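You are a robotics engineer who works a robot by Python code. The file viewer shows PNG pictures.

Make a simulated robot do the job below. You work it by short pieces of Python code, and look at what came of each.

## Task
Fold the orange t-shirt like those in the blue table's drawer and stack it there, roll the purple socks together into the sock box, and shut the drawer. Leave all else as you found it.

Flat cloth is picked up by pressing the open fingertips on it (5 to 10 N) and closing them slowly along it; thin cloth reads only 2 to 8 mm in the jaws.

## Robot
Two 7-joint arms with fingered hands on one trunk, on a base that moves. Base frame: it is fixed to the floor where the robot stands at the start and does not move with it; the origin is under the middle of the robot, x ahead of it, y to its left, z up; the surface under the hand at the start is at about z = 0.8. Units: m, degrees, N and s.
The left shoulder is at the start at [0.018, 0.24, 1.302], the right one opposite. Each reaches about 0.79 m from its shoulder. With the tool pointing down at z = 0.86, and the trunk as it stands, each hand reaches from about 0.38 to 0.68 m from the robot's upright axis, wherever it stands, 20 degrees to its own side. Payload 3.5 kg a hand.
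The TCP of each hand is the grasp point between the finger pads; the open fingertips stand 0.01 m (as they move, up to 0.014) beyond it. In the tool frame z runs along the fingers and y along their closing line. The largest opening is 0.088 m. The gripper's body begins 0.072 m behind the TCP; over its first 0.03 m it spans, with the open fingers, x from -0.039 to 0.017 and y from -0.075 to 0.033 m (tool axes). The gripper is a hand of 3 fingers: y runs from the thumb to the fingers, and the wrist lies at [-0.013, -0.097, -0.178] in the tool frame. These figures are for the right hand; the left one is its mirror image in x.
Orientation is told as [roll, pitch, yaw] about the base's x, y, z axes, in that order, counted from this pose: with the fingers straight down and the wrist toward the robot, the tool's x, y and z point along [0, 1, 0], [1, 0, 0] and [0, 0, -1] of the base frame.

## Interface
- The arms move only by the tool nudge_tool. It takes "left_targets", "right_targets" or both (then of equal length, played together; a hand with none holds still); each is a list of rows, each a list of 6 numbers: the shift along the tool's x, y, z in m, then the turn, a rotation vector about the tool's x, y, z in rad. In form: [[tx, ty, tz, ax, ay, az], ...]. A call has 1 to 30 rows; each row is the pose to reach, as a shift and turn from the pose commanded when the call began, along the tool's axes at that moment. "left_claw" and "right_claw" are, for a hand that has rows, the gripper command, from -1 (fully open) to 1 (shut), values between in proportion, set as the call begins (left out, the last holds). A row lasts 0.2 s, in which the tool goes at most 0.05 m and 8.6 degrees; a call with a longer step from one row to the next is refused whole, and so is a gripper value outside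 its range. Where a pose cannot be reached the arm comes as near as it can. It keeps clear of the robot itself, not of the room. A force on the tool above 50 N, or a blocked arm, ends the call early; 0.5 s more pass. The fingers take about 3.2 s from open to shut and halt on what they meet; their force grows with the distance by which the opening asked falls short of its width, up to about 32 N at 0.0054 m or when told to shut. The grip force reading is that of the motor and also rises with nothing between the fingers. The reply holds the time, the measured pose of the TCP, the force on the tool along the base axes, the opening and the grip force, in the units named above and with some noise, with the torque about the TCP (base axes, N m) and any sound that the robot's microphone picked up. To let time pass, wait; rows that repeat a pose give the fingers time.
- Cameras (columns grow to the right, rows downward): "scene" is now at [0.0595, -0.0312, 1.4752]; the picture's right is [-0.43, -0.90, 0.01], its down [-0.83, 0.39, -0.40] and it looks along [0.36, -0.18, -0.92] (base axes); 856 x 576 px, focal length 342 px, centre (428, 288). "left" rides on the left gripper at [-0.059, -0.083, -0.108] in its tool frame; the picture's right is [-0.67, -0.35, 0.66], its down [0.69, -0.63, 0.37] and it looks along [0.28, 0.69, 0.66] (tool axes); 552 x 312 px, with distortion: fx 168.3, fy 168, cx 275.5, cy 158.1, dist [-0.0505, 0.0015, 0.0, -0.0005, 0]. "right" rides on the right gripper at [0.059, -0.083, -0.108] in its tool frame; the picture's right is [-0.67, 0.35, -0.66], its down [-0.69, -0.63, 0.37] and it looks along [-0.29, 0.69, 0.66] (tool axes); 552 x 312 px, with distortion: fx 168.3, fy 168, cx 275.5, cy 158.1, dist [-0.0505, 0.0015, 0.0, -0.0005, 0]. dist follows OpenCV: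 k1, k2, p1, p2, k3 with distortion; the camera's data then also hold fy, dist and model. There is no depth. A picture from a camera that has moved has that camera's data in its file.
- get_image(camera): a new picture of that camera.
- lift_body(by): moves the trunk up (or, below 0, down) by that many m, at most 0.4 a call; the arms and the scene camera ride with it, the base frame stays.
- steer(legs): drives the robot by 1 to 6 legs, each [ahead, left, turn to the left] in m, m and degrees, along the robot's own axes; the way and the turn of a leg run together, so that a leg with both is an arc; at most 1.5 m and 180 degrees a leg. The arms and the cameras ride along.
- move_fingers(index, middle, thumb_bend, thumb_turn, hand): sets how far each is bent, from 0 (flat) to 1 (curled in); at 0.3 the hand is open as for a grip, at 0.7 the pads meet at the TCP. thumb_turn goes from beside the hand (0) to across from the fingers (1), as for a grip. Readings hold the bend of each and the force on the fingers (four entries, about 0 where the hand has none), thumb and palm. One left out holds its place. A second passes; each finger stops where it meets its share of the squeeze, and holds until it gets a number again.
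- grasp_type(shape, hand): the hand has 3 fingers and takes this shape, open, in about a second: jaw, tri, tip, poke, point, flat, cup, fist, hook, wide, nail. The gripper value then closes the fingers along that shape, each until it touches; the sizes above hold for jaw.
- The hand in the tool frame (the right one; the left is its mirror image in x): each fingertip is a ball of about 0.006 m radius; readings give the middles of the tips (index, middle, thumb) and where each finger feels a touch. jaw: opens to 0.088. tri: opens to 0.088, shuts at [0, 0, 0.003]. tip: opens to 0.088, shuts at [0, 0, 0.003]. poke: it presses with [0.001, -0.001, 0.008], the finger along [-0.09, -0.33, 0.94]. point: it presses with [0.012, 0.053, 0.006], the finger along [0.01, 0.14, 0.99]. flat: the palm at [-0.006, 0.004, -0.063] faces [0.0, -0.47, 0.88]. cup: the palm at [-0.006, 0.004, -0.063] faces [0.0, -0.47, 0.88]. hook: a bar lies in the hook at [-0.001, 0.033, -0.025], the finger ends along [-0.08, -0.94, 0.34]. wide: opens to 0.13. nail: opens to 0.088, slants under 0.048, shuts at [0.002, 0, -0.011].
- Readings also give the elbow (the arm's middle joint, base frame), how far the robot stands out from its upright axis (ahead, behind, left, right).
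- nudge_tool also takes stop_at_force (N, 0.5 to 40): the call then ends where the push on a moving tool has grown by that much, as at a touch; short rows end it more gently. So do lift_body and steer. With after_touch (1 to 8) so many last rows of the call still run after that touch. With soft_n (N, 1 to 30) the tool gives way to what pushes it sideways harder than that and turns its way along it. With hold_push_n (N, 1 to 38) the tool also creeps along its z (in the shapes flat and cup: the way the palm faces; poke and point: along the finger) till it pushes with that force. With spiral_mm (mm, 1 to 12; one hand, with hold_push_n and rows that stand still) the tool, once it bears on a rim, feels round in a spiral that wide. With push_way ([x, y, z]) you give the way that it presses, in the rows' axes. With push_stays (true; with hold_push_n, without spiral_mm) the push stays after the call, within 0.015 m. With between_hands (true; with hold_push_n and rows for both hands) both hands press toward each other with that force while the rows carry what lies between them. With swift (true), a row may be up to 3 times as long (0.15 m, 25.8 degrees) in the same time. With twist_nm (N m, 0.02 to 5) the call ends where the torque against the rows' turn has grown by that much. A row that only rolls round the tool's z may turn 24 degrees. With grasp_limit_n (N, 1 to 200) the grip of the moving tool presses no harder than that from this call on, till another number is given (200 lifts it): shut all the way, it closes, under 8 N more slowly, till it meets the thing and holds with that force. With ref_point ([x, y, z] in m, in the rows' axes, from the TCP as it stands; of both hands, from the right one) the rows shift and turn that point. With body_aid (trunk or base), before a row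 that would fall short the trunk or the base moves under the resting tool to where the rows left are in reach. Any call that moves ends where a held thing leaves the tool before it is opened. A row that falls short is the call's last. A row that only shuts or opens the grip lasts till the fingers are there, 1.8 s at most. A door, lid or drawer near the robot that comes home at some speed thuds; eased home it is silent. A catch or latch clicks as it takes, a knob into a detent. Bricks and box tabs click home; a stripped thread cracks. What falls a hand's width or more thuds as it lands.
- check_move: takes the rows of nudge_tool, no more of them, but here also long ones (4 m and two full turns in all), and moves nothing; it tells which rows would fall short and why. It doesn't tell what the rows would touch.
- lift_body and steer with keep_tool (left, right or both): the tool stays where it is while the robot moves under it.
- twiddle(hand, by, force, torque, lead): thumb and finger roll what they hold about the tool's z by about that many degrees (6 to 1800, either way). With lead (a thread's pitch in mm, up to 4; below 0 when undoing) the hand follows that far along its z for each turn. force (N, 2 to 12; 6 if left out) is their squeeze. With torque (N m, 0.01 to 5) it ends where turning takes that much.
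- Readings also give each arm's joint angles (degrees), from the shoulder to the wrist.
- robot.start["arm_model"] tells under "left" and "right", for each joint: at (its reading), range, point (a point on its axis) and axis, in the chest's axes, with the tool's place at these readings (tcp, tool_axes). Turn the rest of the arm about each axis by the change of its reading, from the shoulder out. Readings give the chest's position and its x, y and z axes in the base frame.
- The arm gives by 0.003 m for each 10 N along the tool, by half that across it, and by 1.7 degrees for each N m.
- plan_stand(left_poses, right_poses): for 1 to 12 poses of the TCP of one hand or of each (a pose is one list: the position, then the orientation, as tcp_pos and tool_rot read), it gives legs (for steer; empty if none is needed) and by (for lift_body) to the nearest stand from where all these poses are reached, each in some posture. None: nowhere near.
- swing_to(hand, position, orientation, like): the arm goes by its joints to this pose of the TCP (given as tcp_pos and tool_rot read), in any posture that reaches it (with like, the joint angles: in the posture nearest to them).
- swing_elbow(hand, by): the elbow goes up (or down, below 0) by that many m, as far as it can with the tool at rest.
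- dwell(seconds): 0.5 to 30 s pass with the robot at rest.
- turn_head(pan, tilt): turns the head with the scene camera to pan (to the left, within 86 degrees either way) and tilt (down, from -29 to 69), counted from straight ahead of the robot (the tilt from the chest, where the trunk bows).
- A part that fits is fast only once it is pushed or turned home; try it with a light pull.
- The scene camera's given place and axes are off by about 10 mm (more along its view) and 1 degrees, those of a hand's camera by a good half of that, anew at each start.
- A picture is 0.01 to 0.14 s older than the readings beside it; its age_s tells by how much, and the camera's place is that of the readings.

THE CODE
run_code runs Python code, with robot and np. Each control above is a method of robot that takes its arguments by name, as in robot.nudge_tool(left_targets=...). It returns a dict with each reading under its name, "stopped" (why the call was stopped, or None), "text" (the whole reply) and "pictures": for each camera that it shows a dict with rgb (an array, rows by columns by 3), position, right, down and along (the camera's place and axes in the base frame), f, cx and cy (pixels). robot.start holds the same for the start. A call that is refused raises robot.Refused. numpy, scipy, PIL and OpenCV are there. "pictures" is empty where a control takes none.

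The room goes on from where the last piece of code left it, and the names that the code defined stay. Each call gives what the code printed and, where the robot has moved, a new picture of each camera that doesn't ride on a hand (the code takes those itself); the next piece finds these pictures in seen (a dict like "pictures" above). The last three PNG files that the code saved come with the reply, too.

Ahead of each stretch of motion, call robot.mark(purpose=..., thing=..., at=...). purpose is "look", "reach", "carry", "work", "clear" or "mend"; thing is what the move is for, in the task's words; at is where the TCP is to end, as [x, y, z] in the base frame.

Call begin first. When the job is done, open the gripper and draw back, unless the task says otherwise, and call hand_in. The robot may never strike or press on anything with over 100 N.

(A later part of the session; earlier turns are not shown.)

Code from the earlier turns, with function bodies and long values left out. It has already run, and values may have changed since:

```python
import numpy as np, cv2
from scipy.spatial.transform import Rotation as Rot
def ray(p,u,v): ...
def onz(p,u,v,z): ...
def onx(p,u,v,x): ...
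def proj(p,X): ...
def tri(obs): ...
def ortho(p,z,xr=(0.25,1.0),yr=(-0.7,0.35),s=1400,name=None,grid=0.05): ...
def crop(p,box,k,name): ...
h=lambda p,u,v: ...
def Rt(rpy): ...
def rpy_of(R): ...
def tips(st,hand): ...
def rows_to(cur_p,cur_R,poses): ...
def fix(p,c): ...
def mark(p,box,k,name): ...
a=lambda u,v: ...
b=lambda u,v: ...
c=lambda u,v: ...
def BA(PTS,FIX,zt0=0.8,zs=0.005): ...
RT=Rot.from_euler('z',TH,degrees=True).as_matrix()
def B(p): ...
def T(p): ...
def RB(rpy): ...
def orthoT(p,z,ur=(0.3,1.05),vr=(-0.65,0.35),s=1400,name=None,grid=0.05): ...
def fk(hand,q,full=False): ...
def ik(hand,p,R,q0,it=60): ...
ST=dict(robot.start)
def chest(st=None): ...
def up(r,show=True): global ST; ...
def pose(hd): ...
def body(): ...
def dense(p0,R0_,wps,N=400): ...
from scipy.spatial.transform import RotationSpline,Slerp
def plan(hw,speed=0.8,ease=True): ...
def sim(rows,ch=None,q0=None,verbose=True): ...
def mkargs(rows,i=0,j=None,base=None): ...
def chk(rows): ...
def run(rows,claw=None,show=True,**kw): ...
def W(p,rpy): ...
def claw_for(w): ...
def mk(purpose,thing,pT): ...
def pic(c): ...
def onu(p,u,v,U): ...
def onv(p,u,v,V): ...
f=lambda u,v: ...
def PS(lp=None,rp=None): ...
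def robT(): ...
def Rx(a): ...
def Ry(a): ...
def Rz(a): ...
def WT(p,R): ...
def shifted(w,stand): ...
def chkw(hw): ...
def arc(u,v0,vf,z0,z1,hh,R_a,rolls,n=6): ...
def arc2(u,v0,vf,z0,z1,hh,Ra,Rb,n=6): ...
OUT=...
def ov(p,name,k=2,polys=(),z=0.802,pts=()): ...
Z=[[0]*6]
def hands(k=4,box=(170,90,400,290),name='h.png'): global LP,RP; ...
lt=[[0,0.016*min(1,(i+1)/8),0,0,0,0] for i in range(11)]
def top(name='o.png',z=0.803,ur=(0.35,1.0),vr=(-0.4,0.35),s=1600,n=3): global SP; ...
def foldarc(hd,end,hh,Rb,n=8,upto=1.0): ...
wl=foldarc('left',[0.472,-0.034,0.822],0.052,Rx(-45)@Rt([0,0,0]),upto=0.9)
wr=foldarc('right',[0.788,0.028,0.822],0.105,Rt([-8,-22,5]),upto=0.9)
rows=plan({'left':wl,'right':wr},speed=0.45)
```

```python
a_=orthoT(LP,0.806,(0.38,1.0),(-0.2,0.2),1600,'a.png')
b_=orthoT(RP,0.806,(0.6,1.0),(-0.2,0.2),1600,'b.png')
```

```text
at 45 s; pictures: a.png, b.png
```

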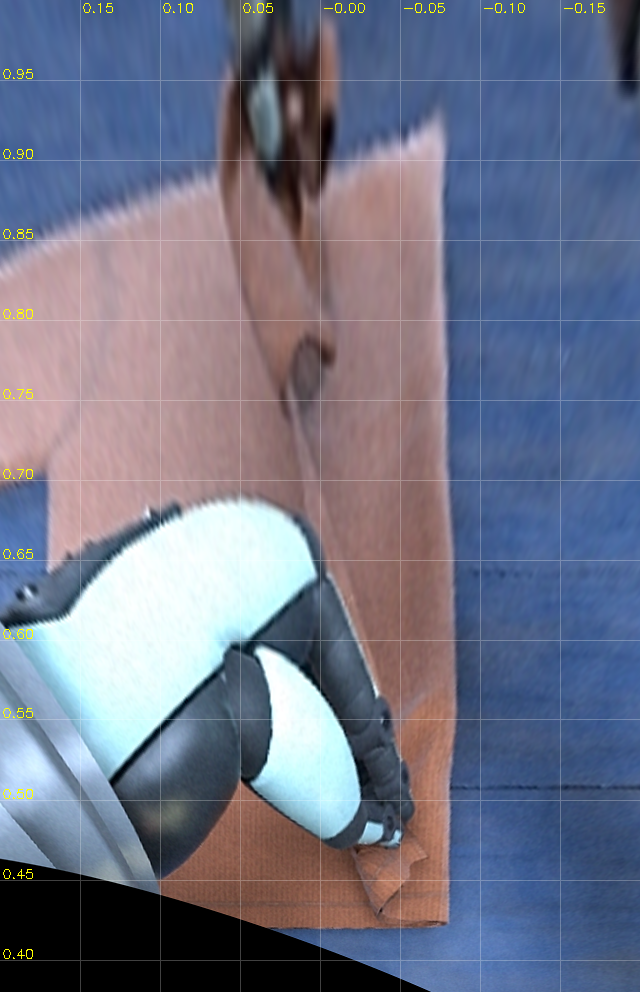

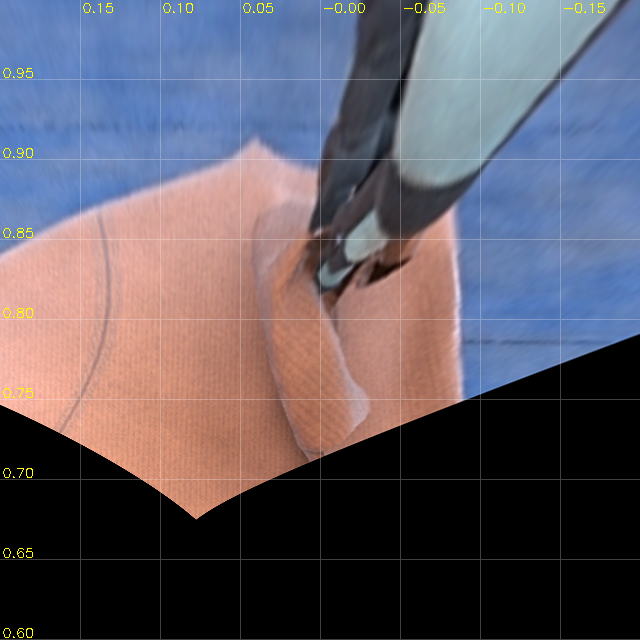

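```python
far=[(-0.04,0.115,-5,-18),(-0.11,0.138,0,-12),(-0.165,0.10,0,-8),(-0.137,0.09,0,-8),(-0.095,0.082,-8,-12),(-0.06,0.05,-16,-18)]
near=[(-0.065,0.055,-35),(-0.098,0.064,-25),(-0.132,0.045,-20),(-0.110,0.048,-30),(-0.085,0.045,-40),(-0.068,0.033,-48)]
wl=[WT([0.472,v,0.806+h_],Rx(r_)@Rt([0,0,0])) for v,h_,r_ in near]
wr=[W([0.789,v,0.806+h_],[r_,p_,5]) for v,h_,r_,p_ in far]
rows=plan({'left':wl,'right':wr},speed=0.45);sim(rows)
if chk(rows):
    mk('mend','orange t-shirt',[0.789,-0.06,0.856])
    run(rows);top();hands(2,(60,0,500,312));orthoT(LP,0.806,(0.38,1.0),(-0.2,0.2),1600,'a.png')
```

```text
left worst [0.    0.042 0.   ] q [ 74.  41. -60. 135.  49. -87. 145.] elbow [0.41 0.35 0.88]
right worst [ 0.    0.03 13.  ] q [ 84.  15. -29.  66.  27. -93.  60.] elbow [ 0.44 -0.21  0.9 ]
check 20 rows: every row is in reach
t 49.2 stopped: None
  left T [ 0.4709 -0.0675  0.839 ] [-48.2  -0.1  -0.1] F [1.7, -2.3, 1.3] w 0.0 gf 32.6 q [73.6, 41.8, -59.3, 135.6, 48.5, -86.6, 145.2] elb [0.4  0.35 0.88]
  right T [ 0.7882 -0.0597  0.8564] [-16.1 -18.1   4.9] F [0.7, 0.6, 1.8] w 0.0 gf 32.1 q [84.7, 15.6, -29.8, 66.2, 28.3, -93.6, 61.6] elb [ 0.43 -0.22  0.9 ]
  * left joints allow a turn about the tool's z of: [340.0, -20.0]
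  * right joints allow a turn about the tool's z of: [50.0, -80.0]
at 49 s; pictures: scene, o.png, h.png, a.png
```

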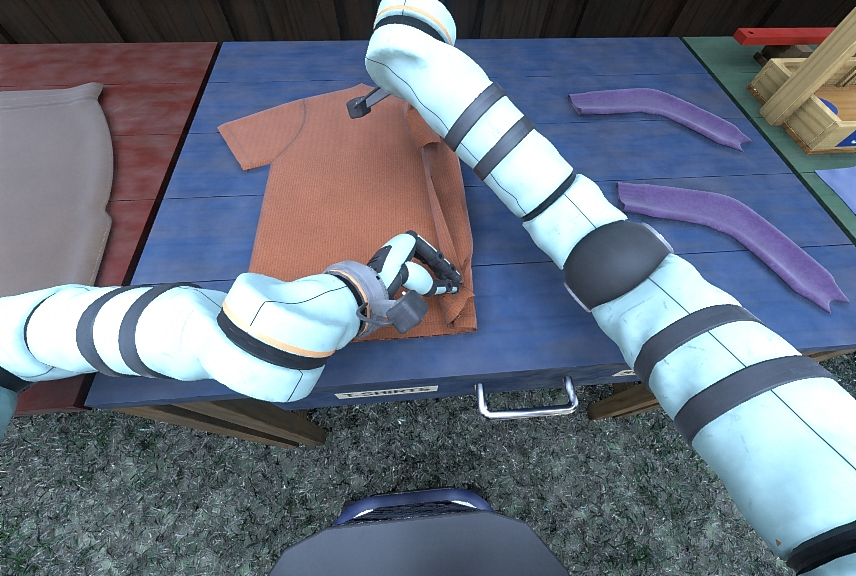

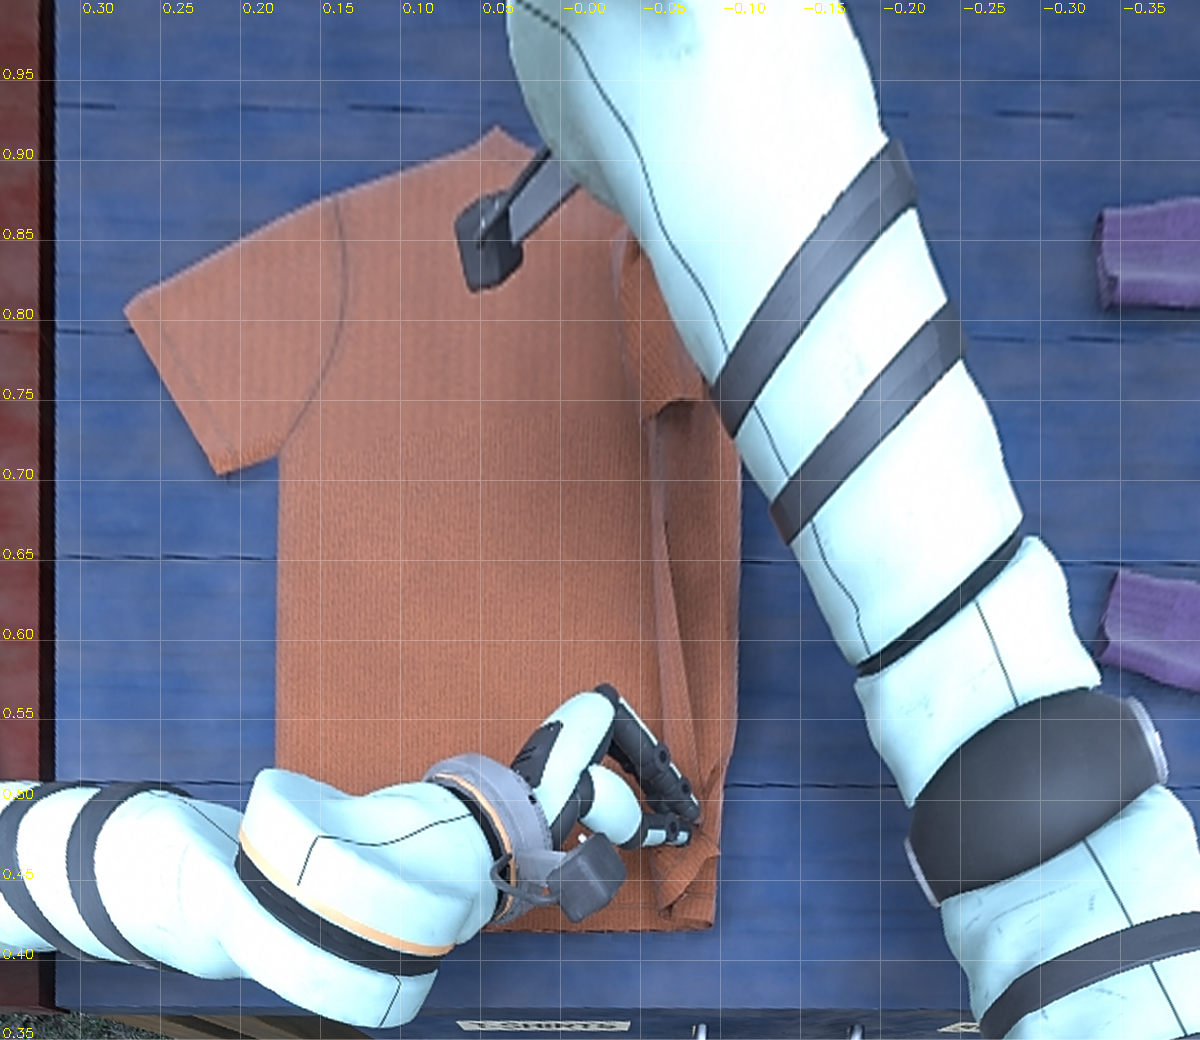

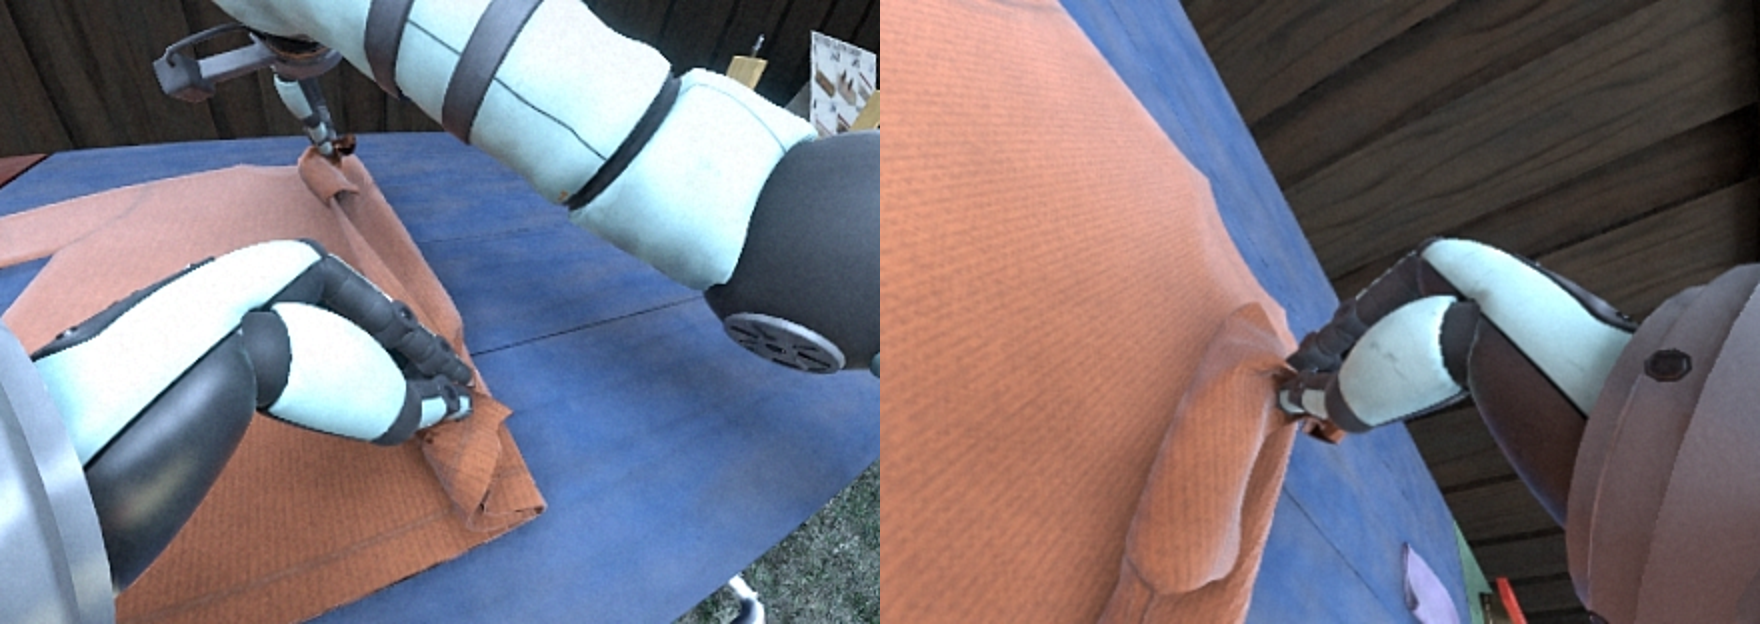

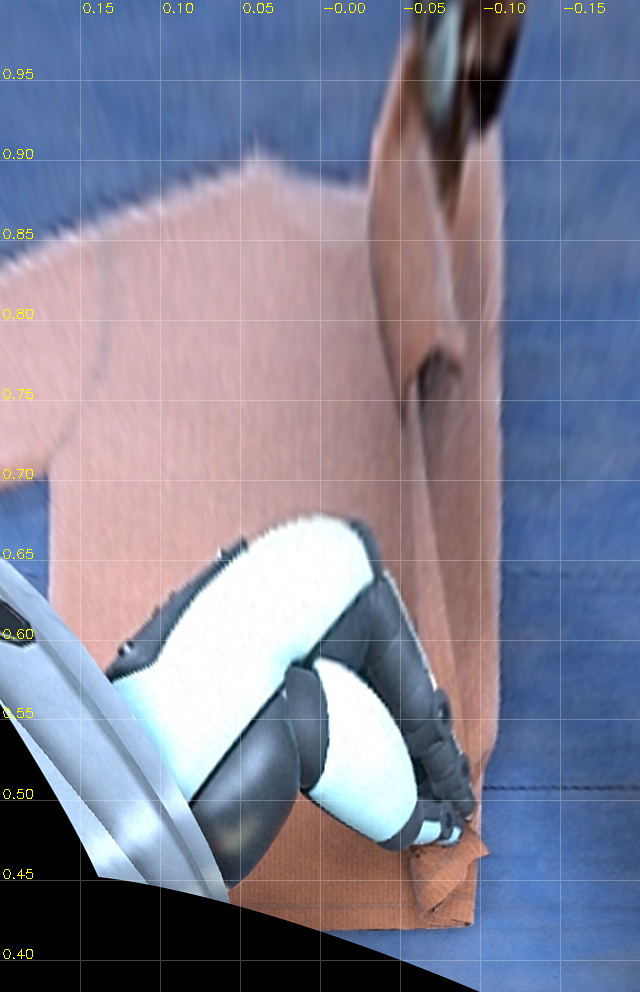

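```python
wl=[WT([0.472,-0.057,0.828],Rx(-48)@Rt([0,0,0]))]
wr=[W([0.789,-0.024,0.828],[-24,-18,5])]
rows=plan({'left':wl,'right':wr},speed=0.35);sim(rows)
if chk(rows):
    mk('work','orange t-shirt',[0.789,-0.024,0.828])
    run(rows)
    hands(2,(60,0,500,312),'h0.png')
    mk('clear','orange t-shirt',[0.789,0.0,0.87])
    up(robot.nudge_tool(left_targets=Z,right_targets=Z,left_claw=claw_for(0.036),right_claw=claw_for(0.044)))
    hands(2,(60,0,500,312));top()
```

```text
left worst [0.    0.024 2.   ] q [ 72.  43. -60. 136.  46. -84. 144.] elbow [0.4  0.36 0.88]
right worst [0.    0.036 0.   ] q [ 89.   9. -36.  53.  21. -91.  65.] elbow [ 0.44 -0.17  0.91]
check 4 rows: every row is in reach
t 50.5 stopped: None
  left T [ 0.4721 -0.0571  0.8279] [-48.2  -0.1  -0.1] F [1.9, -1.2, 0.7] w 0.0 gf 32.2 q [71.2, 43.9, -59.4, 136.0, 46.2, -83.6, 143.4] elb [0.39 0.36 0.88]
  right T [ 0.7892 -0.024   0.8275] [-24.3 -17.8   5.1] F [-1.2, -0.5, 2.9] w 0.0 gf 31.5 q [89.1, 8.0, -36.0, 52.5, 20.5, -91.5, 64.9] elb [ 0.43 -0.17  0.91]
  * left joints allow a turn about the tool's z of: [170.0, -30.0]
  * right joints allow a turn about the tool's z of: [30.0, -70.0]
t 51.7 stopped: None
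  left T [ 0.4722 -0.0571  0.8279] [-48.2  -0.1  -0.1] F [1.6, -1.1, 0.6] w 0.0363 gf 0.0 q [71.2, 43.9, -59.4, 136.0, 46.2, -83.7, 143.4] elb [0.39 0.36 0.88]
  right T [ 0.7894 -0.0242  0.8276] [-24.2 -17.8   5.1] F [-0.5, -0.3, 2.9] w 0.0443 gf 0.1 q [89.0, 8.1, -35.9, 52.6, 20.5, -91.5, 64.9] elb [ 0.43 -0.17  0.91]
  * left joints allow a turn about the tool's z of: [170.0, -30.0]
  * right joints allow a turn about the tool's z of: [30.0, -70.0]
at 52 s; pictures: scene, h0.png, h.png, o.png
```

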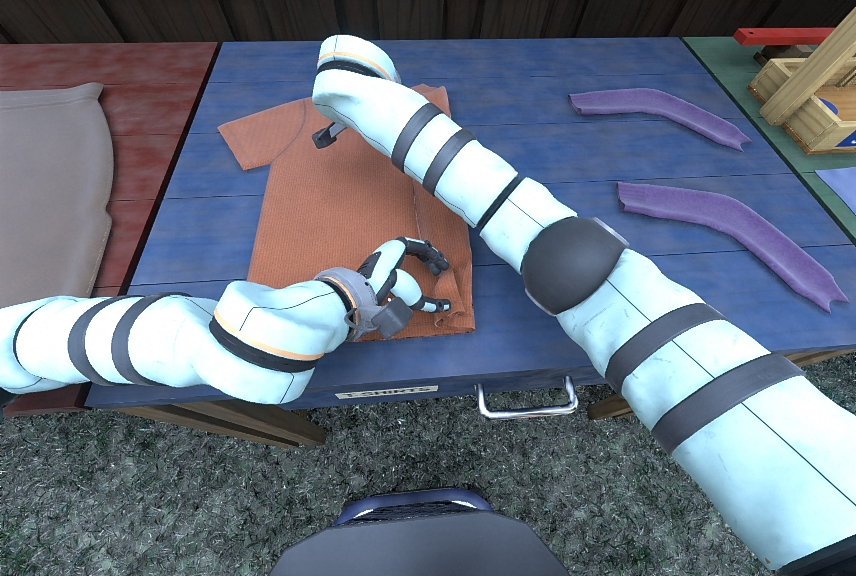

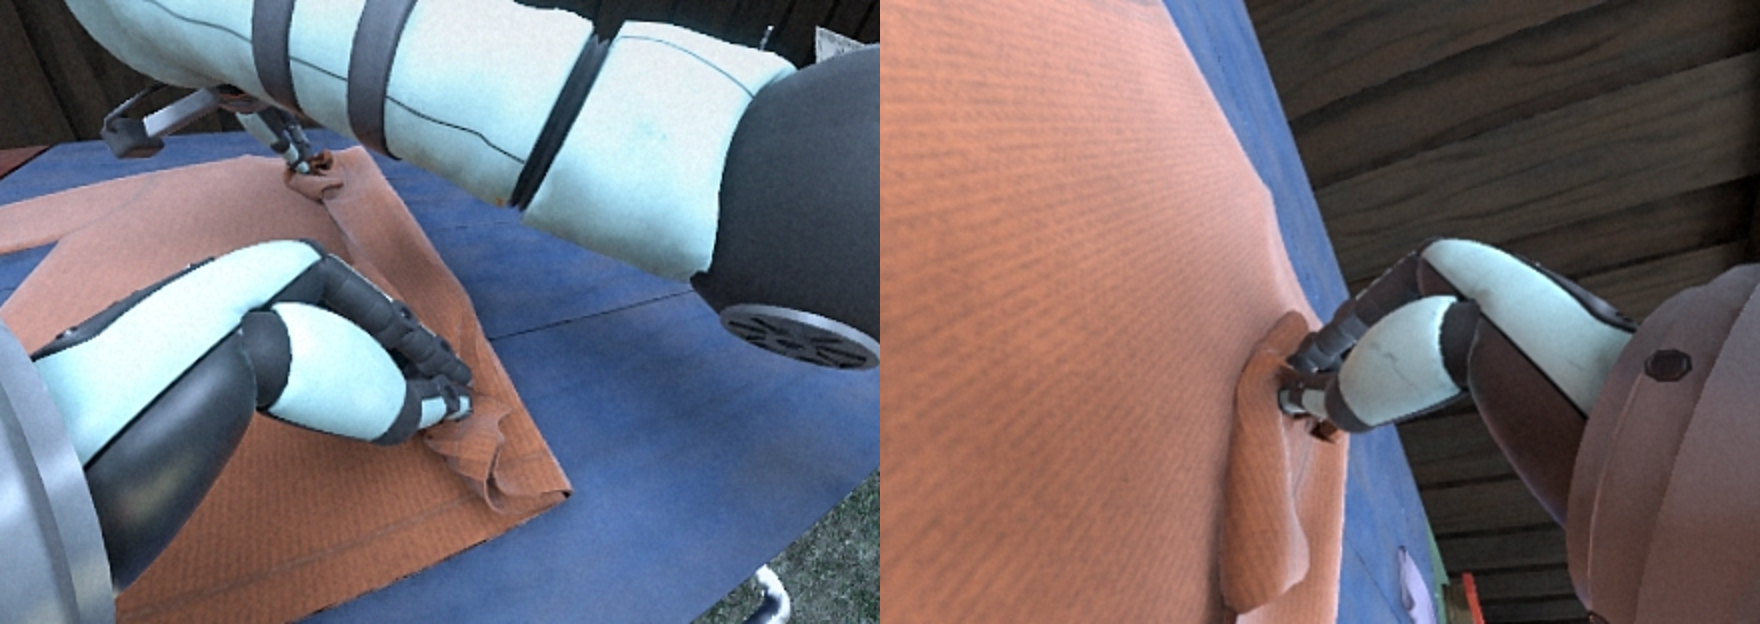

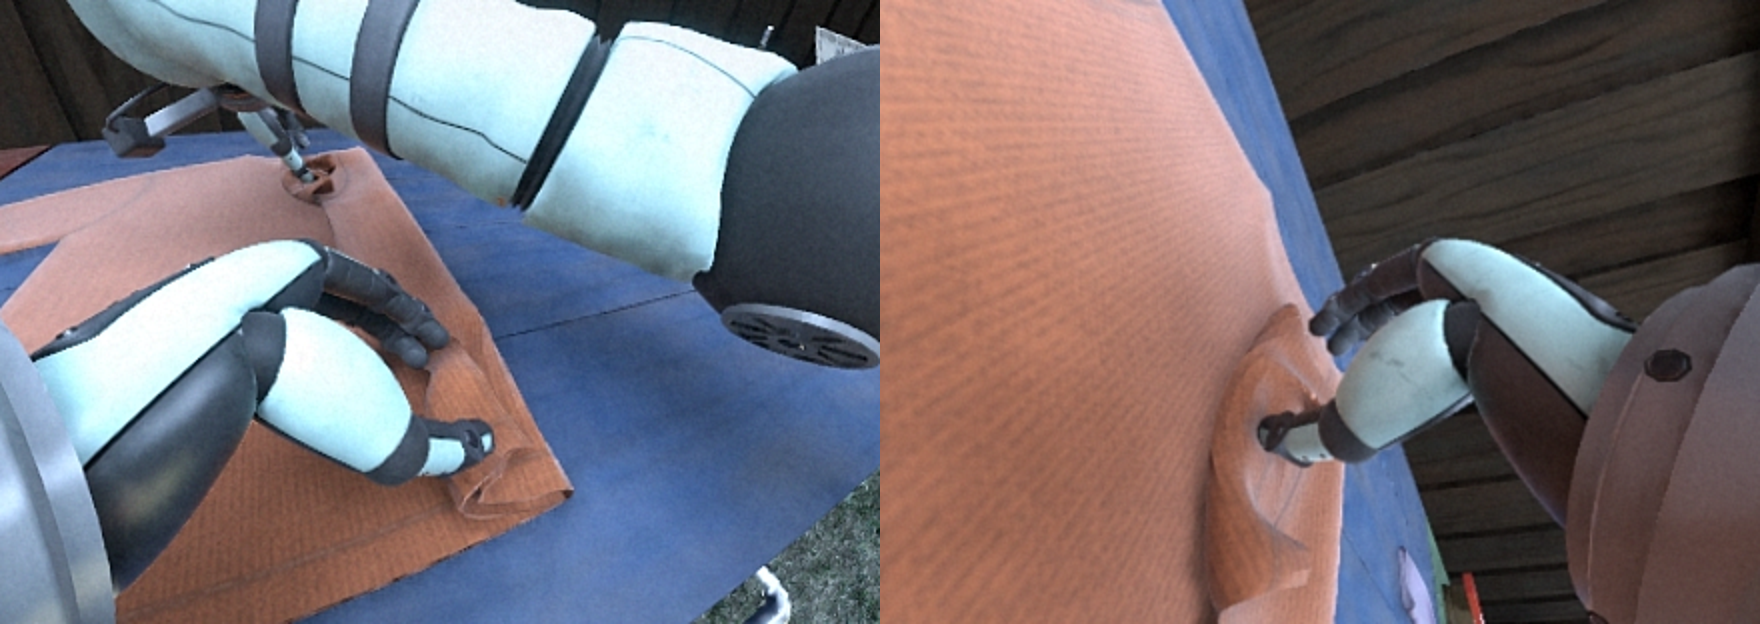

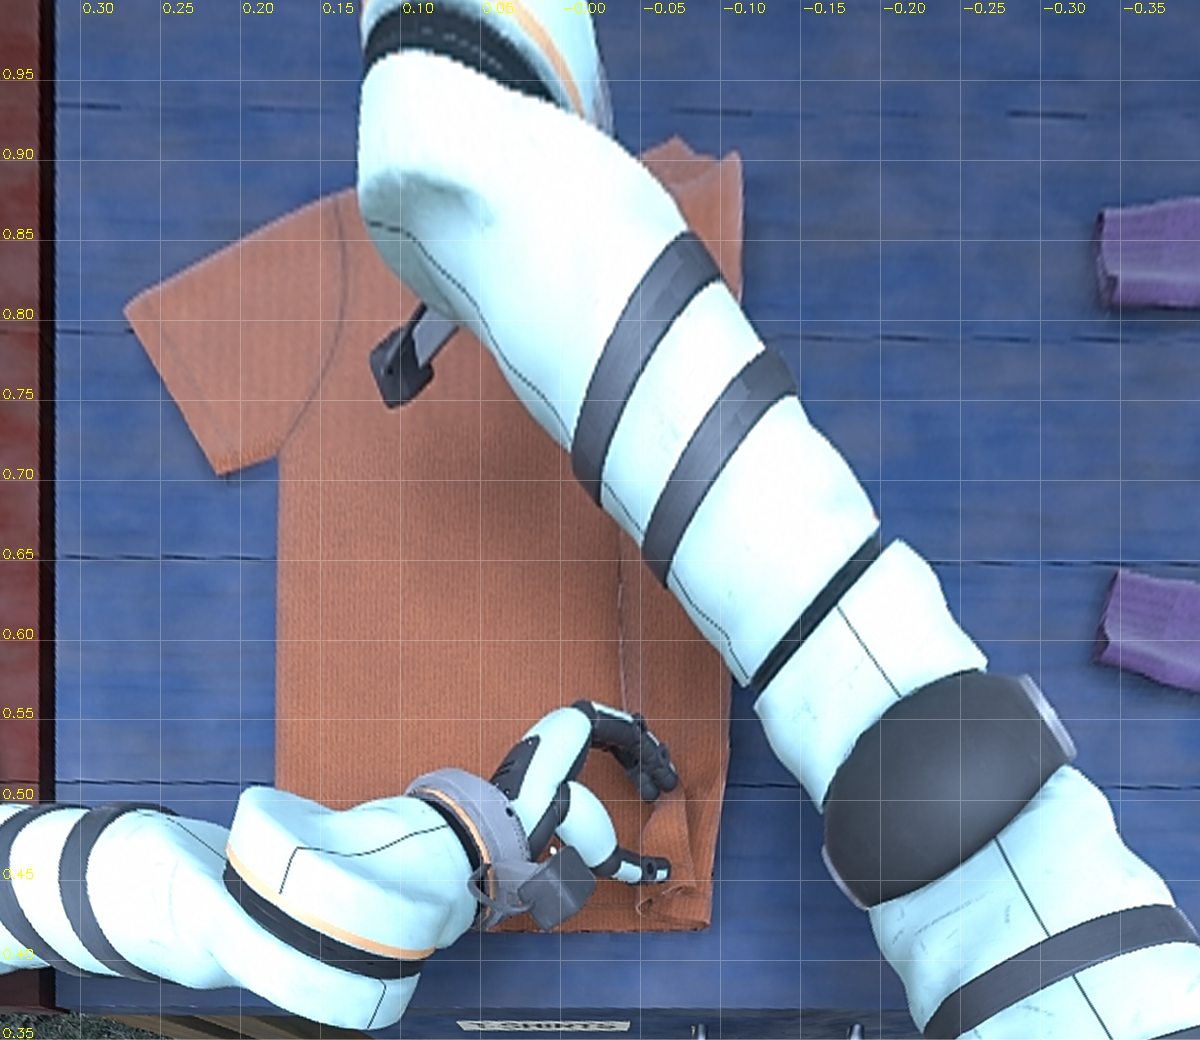

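```python
wl=[WT([0.472,-0.017,0.826],Rx(-46)@Rt([0,0,0])),W([0.55,0.10,0.865],[-25,0,-5]),W([0.68,0.22,0.885],[-5,-5,-10]),W([0.77,0.235,0.87],[0,0,-10]),W([0.787,0.23,0.85],[0,0,-10])]
wr=[W([0.787,0.012,0.827],[-22,-18,5]),W([0.74,-0.01,0.87],[-8,-12,5]),W([0.60,-0.02,0.88],[0,-3,3]),W([0.49,0.09,0.87],[0,0,0]),W([0.459,0.165,0.85],[0,0,0])]
rows=plan({'left':wl,'right':wr},speed=0.7);sim(rows)
if chk(rows):
    mk('reach','orange t-shirt',[0.787,0.23,0.812])
    run(rows,claw={'right':claw_for(0.044)}) if False else None
    A=mkargs(rows);print(len(A['left_targets']))
    up(robot.nudge_tool(**A,left_claw=claw_for(0.044),right_claw=claw_for(0.04)))
    top();hands(2,(60,0,500,312))
```

```text
left worst [0.    0.017 1.   ] q [ 95.  52. -59.  60.  91. -72.  41.] elbow [0.43 0.37 1.  ]
right worst [ 0.022  5.087 16.   ] q [  70.  -20.  -39.   95.   57. -161.  125.] elbow [ 0.33 -0.07  0.82]
check 19 rows: every row is in reach
19
t 54.3 stopped: stopped in row 11 (right hand): the arm was blocked (forearm on something outside); the commanded pose is now the measured one
  left T [0.6261 0.1883 0.8818] [-13.3  -3.   -7.2] F [2.3, 0.5, 0.1] w 0.043 gf 0.1 q [85.1, 77.7, -54.4, 112.5, 90.0, -70.5, 77.3] elb [0.34 0.47 1.02]
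  right T [ 0.6605 -0.0175  0.8809] [-3.  -7.4  3.5] F [0.9, -1.2, 2.9] w 0.0395 gf 0.1 q [78.1, 12.7, -23.7, 94.3, 57.4, -132.7, 86.6] elb [ 0.42 -0.22  0.86]
  * left joints allow a turn about the tool's z of: [110.0, -110.0]
  * right joints allow a turn about the tool's z of: [50.0, -130.0]
  * the right forearm leant on something, up to 33 N
  * hardest press of base, trunk or arm so far: 31 N
  * stops so far: 1
  * stopped in row 11 (right hand): the arm was blocked (forearm on something outside); the commanded pose is now the measured one
at 54 s; hardest press of base, trunk or arm so far: 31 N; pictures: scene, o.png, h.png
```

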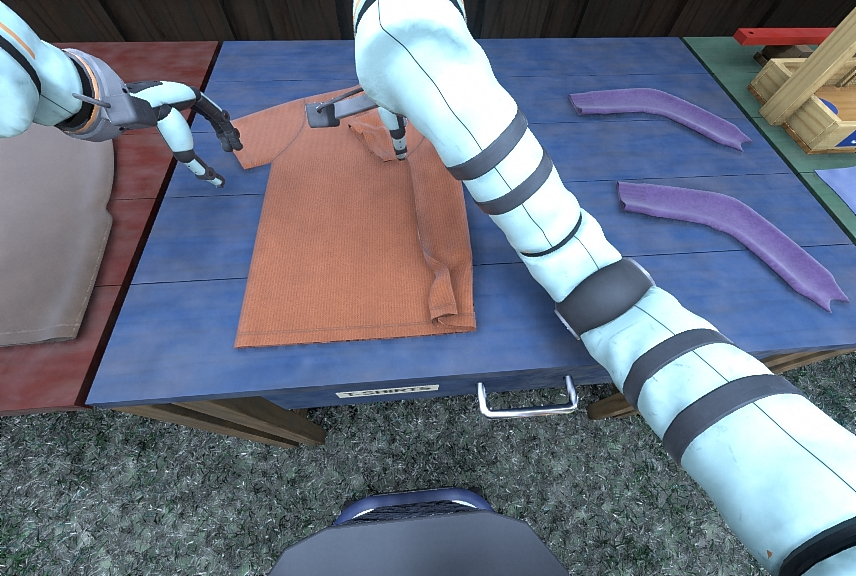

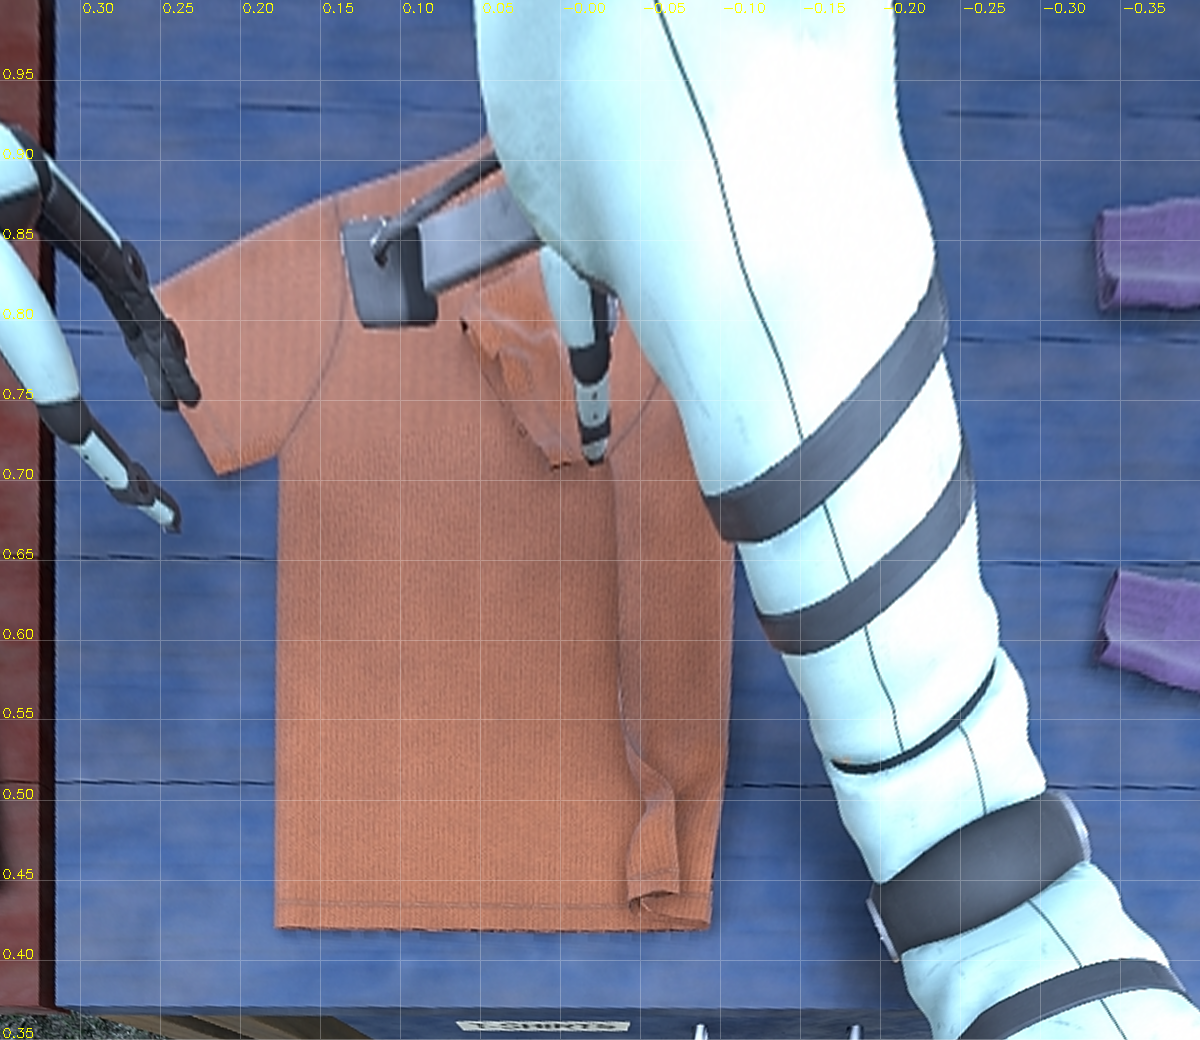

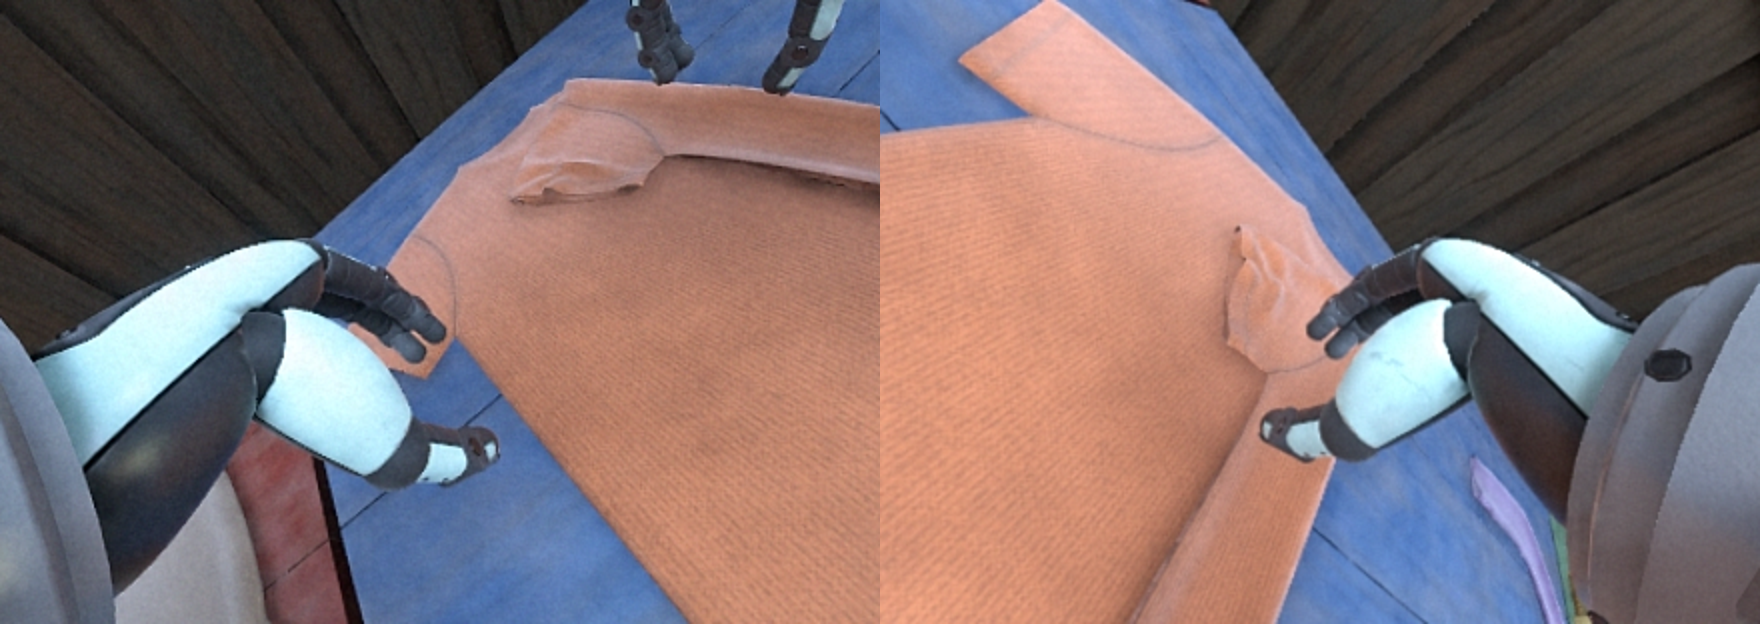

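```python
mk('mend','right elbow',T(pose('right')[0]))
up(robot.swing_elbow(hand='right',by=0.17))
DRAWER=[0.0]
def boxd(p,lo,hi): return np.linalg.norm(np.maximum(np.maximum(np.array(lo)-p,p-np.array(hi)),0))
def sim(rows,ch=None,q0=None,verbose=True,off=(0,0,0)):
    cp,cR=ch or chest();out={};ok=True
    for hd,rr in rows.items():
        q=np.array((q0 or {}).get(hd,ST[hd+'_joint angles']));worst=(0,0,0);cl=(9,0,'')
        for i,(p,R) in enumerate(rr):
            q,e,ea=ik(hd,cR.T@(p-cp),cR.T@R,q)
            if e+ea*0.004>worst[0]+worst[1]*0.004: worst=(e,ea,i)
            pts=fk(hd,q,True)[2];sh,el,wr_=[T(cp+cR@pts[k])+off for k in (1,3,5)]
            cam=T(p+R@np.array([0.059 if hd=='right' else -0.059,-0.083,-0.108]))+off
            for nm,x,rad in (('elbow',el,0.065),('upper',(sh+el)/2,0.06),('fore',(el+wr_)/2,0.05),('wrist',wr_,0.05),('cam',cam,0.025)):
                d=min(boxd(x,[0.373,-3,0.77],[1.1,3,0.80]),boxd(x,[0.345-DRAWER[0],-0.5,0.64],[0.6,0.17,0.772]))-rad
                if d<cl[0]: cl=(round(d,3),i,nm)
        out[hd]=q;ok&=cl[0]>0.015
        if verbose: print(hd,'worst',np.round(worst,3),'clear',cl,'q',q.round(0),'elbow',el.round(2))
    out['ok']=ok
    return out
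wl=[W([0.72,0.23,0.88],[-3,-2,-10]),W([0.78,0.232,0.86],[0,0,-10]),W([0.787,0.23,0.817],[0,0,-10])]
wr=[W([0.54,0.05,0.88],[0,0,0]),W([0.465,0.155,0.862],[0,0,0]),W([0.459,0.165,0.817],[0,0,0])]
rows=plan({'left':wl,'right':wr},speed=0.7);s_=sim(rows);chk(rows)
```

```text
t 55.8 stopped: None
  left T [0.626  0.1869 0.8817] [-13.4  -2.8  -7.2] F [1.5, -0.8, -0.4] w 0.043 gf 0.1 q [84.9, 77.7, -54.5, 112.6, 90.0, -70.4, 77.4] elb [0.34 0.47 1.02]
  right T [ 0.661  -0.0174  0.8805] [-3.  -7.4  3.3] F [-0.3, -1.5, 1.4] w 0.0395 gf 0.1 q [106.3, 40.8, -70.9, 95.4, 80.7, -100.1, 106.0] elb [ 0.45 -0.3   1.03]
  * the right forearm leant on something, up to 9 N
  * hardest press of base, trunk or arm so far: 31 N
  * stops so far: 1
left worst [ 0.     0.017 10.   ] clear (np.float64(0.1), 10, 'cam') q [ 91.  51. -59.  60.  88. -69.  40.] elbow [0.43 0.37 0.98]
right worst [0.    0.004 8.   ] clear (np.float64(0.1), 10, 'cam') q [ 119.    9.  -83.   96.   99. -114.  151.] elbow [ 0.44 -0.12  1.05]
check 11 rows: every row is in reach
at 56 s; hardest press of base, trunk or arm so far: 31 N; pictures: scene
```

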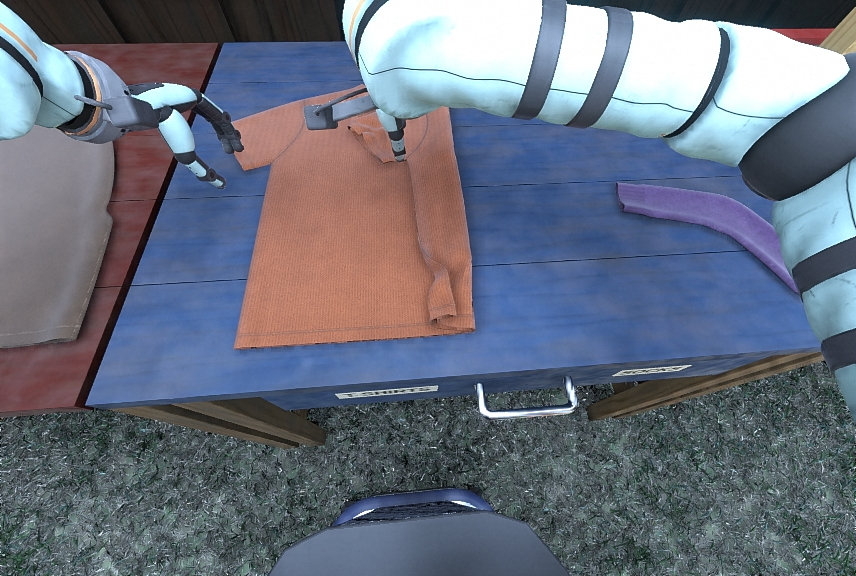

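```python
wl[-1]=W([0.787,0.23,0.8145],[0,0,-10]);wr[-1]=W([0.458,0.165,0.8145],[0,0,0])
rows=plan({'left':wl,'right':wr},speed=0.7)
mk('reach','orange t-shirt',[0.787,0.23,0.812])
run(rows)
up(robot.nudge_tool(left_targets=Z*6,right_targets=Z*6,hold_push_n=7))
hands()
```

```text
t 58.8 stopped: None
  left T [0.7882 0.2294 0.8149] [  0.1  -0.2 -10.4] F [2.7, -1.8, 1.2] w 0.043 gf 0.1 q [91.0, 51.0, -57.7, 60.5, 87.3, -69.0, 39.4] elb [0.42 0.37 0.98]
  right T [0.4574 0.1648 0.8138] [ 0.1 -0.2  0.1] F [1.6, 0.2, 1.8] w 0.0395 gf 0.1 q [120.5, 8.6, -83.8, 96.2, 99.3, -113.5, 152.0] elb [ 0.43 -0.12  1.05]
  * left joints allow a turn about the tool's z of: [40.0, -70.0]
  * right joints allow a turn about the tool's z of: [10.0, -170.0]
  * hardest press of base, trunk or arm so far: 31 N
  * stops so far: 1
t 60.5 stopped: None
  left T [0.788  0.229  0.8113] [  0.1  -0.3 -10.3] F [0.8, -1.1, 7.4] w 0.0433 gf 0.0 q [90.6, 50.6, -57.7, 59.9, 86.8, -68.3, 39.0] elb [0.42 0.36 0.98]
  right T [0.4571 0.1645 0.8112] [ 0.1 -0.3 -0. ] F [2.6, 0.2, 6.4] w 0.0401 gf 0.0 q [120.1, 8.5, -84.1, 96.0, 98.8, -113.1, 151.8] elb [ 0.43 -0.12  1.05]
  * left joints allow a turn about the tool's z of: [40.0, -70.0]
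  * right joints allow a turn about the tool's z of: [10.0, -170.0]
  * hardest press of base, trunk or arm so far: 31 N
  * stops so far: 1
at 61 s; hardest press of base, trunk or arm so far: 31 N; pictures: scene, h.png
```

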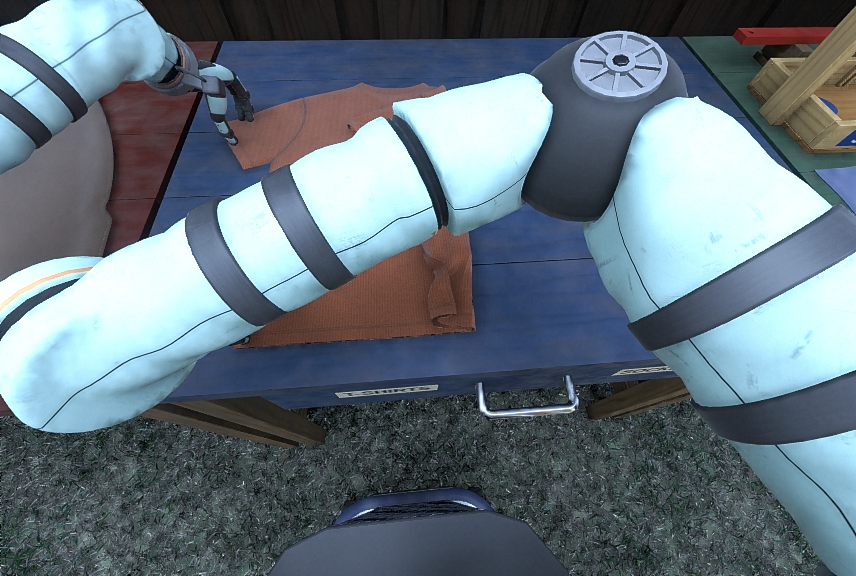

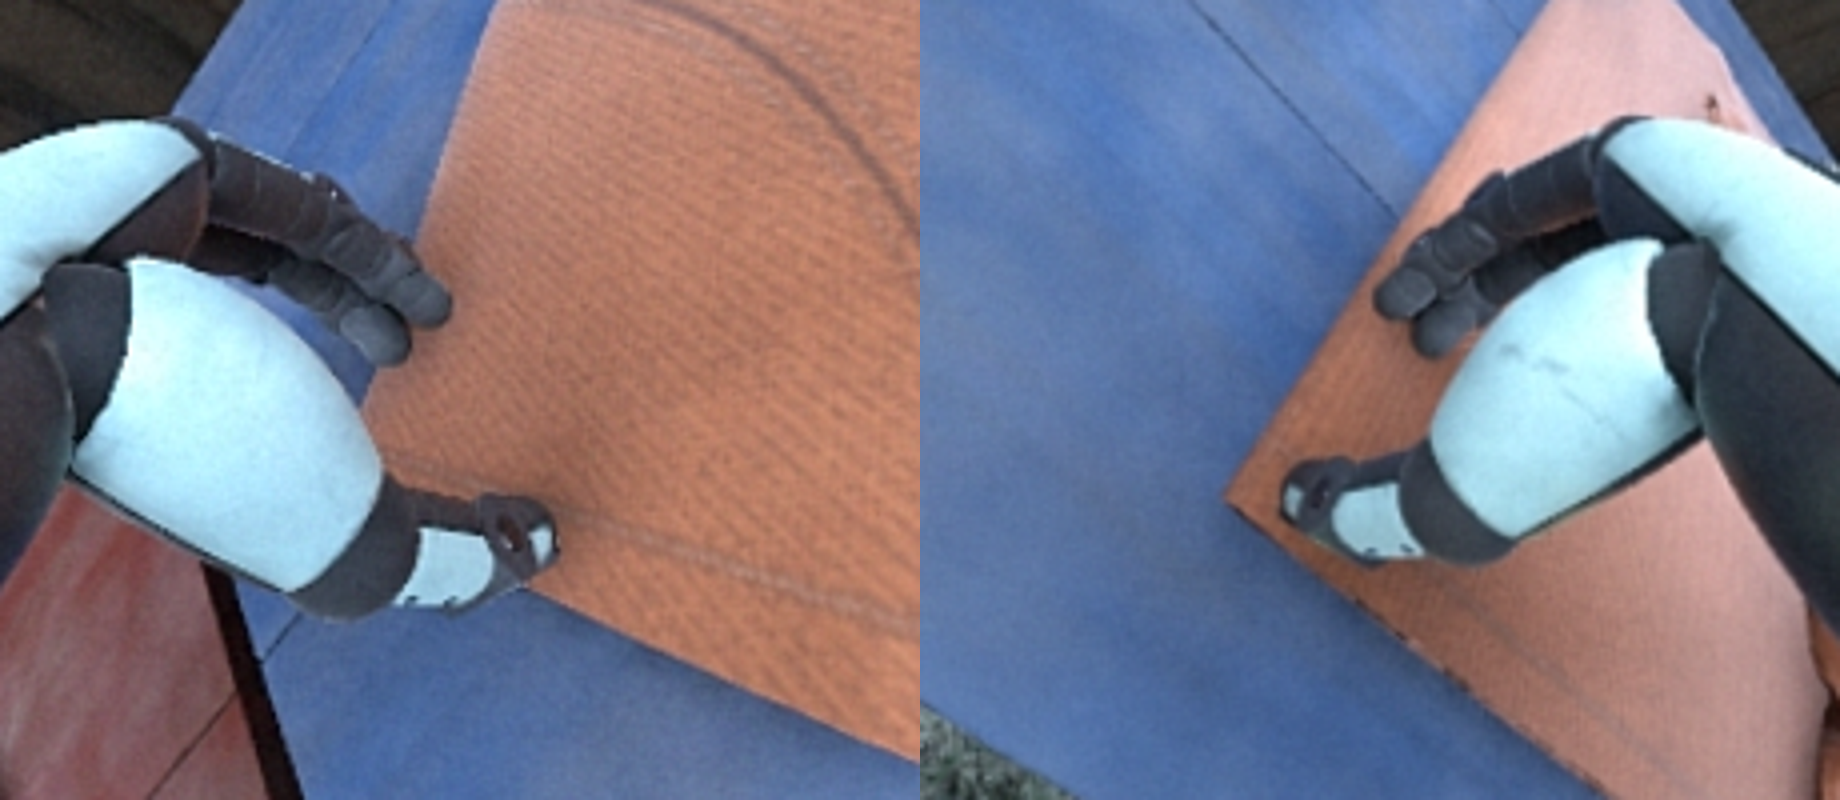

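```python
k_=lambda i:min(1,(i+1)/8)
lt=[[-0.010*k_(i),0.003*k_(i),0,0,0,0] for i in range(11)]
rt=[[-0.004*k_(i),0.010*k_(i),0,0,0,0] for i in range(11)]
up(robot.nudge_tool(left_targets=lt,right_targets=rt,left_claw=1,right_claw=1,hold_push_n=7))
hands();top()
```

```text
t 63.2 stopped: None
  left T [0.789  0.2184 0.8122] [  0.1  -0.2 -10.3] F [2.1, -0.3, 6.1] w 0.0 gf 31.9 q [91.2, 49.5, -57.9, 59.8, 86.3, -68.9, 40.3] elb [0.43 0.36 0.98]
  right T [0.4669 0.1607 0.8124] [ 0.1 -0.1  0. ] F [0.6, -0.1, 6.1] w 0.0 gf 31.9 q [119.5, 9.6, -83.8, 95.6, 98.1, -112.5, 149.9] elb [ 0.43 -0.13  1.05]
  * left joints allow a turn about the tool's z of: [40.0, -70.0]
  * right joints allow a turn about the tool's z of: [10.0, -170.0]
  * hardest press of base, trunk or arm so far: 31 N
  * stops so far: 1
at 64 s; hardest press of base, trunk or arm so far: 31 N; pictures: scene, h.png, o.png
```

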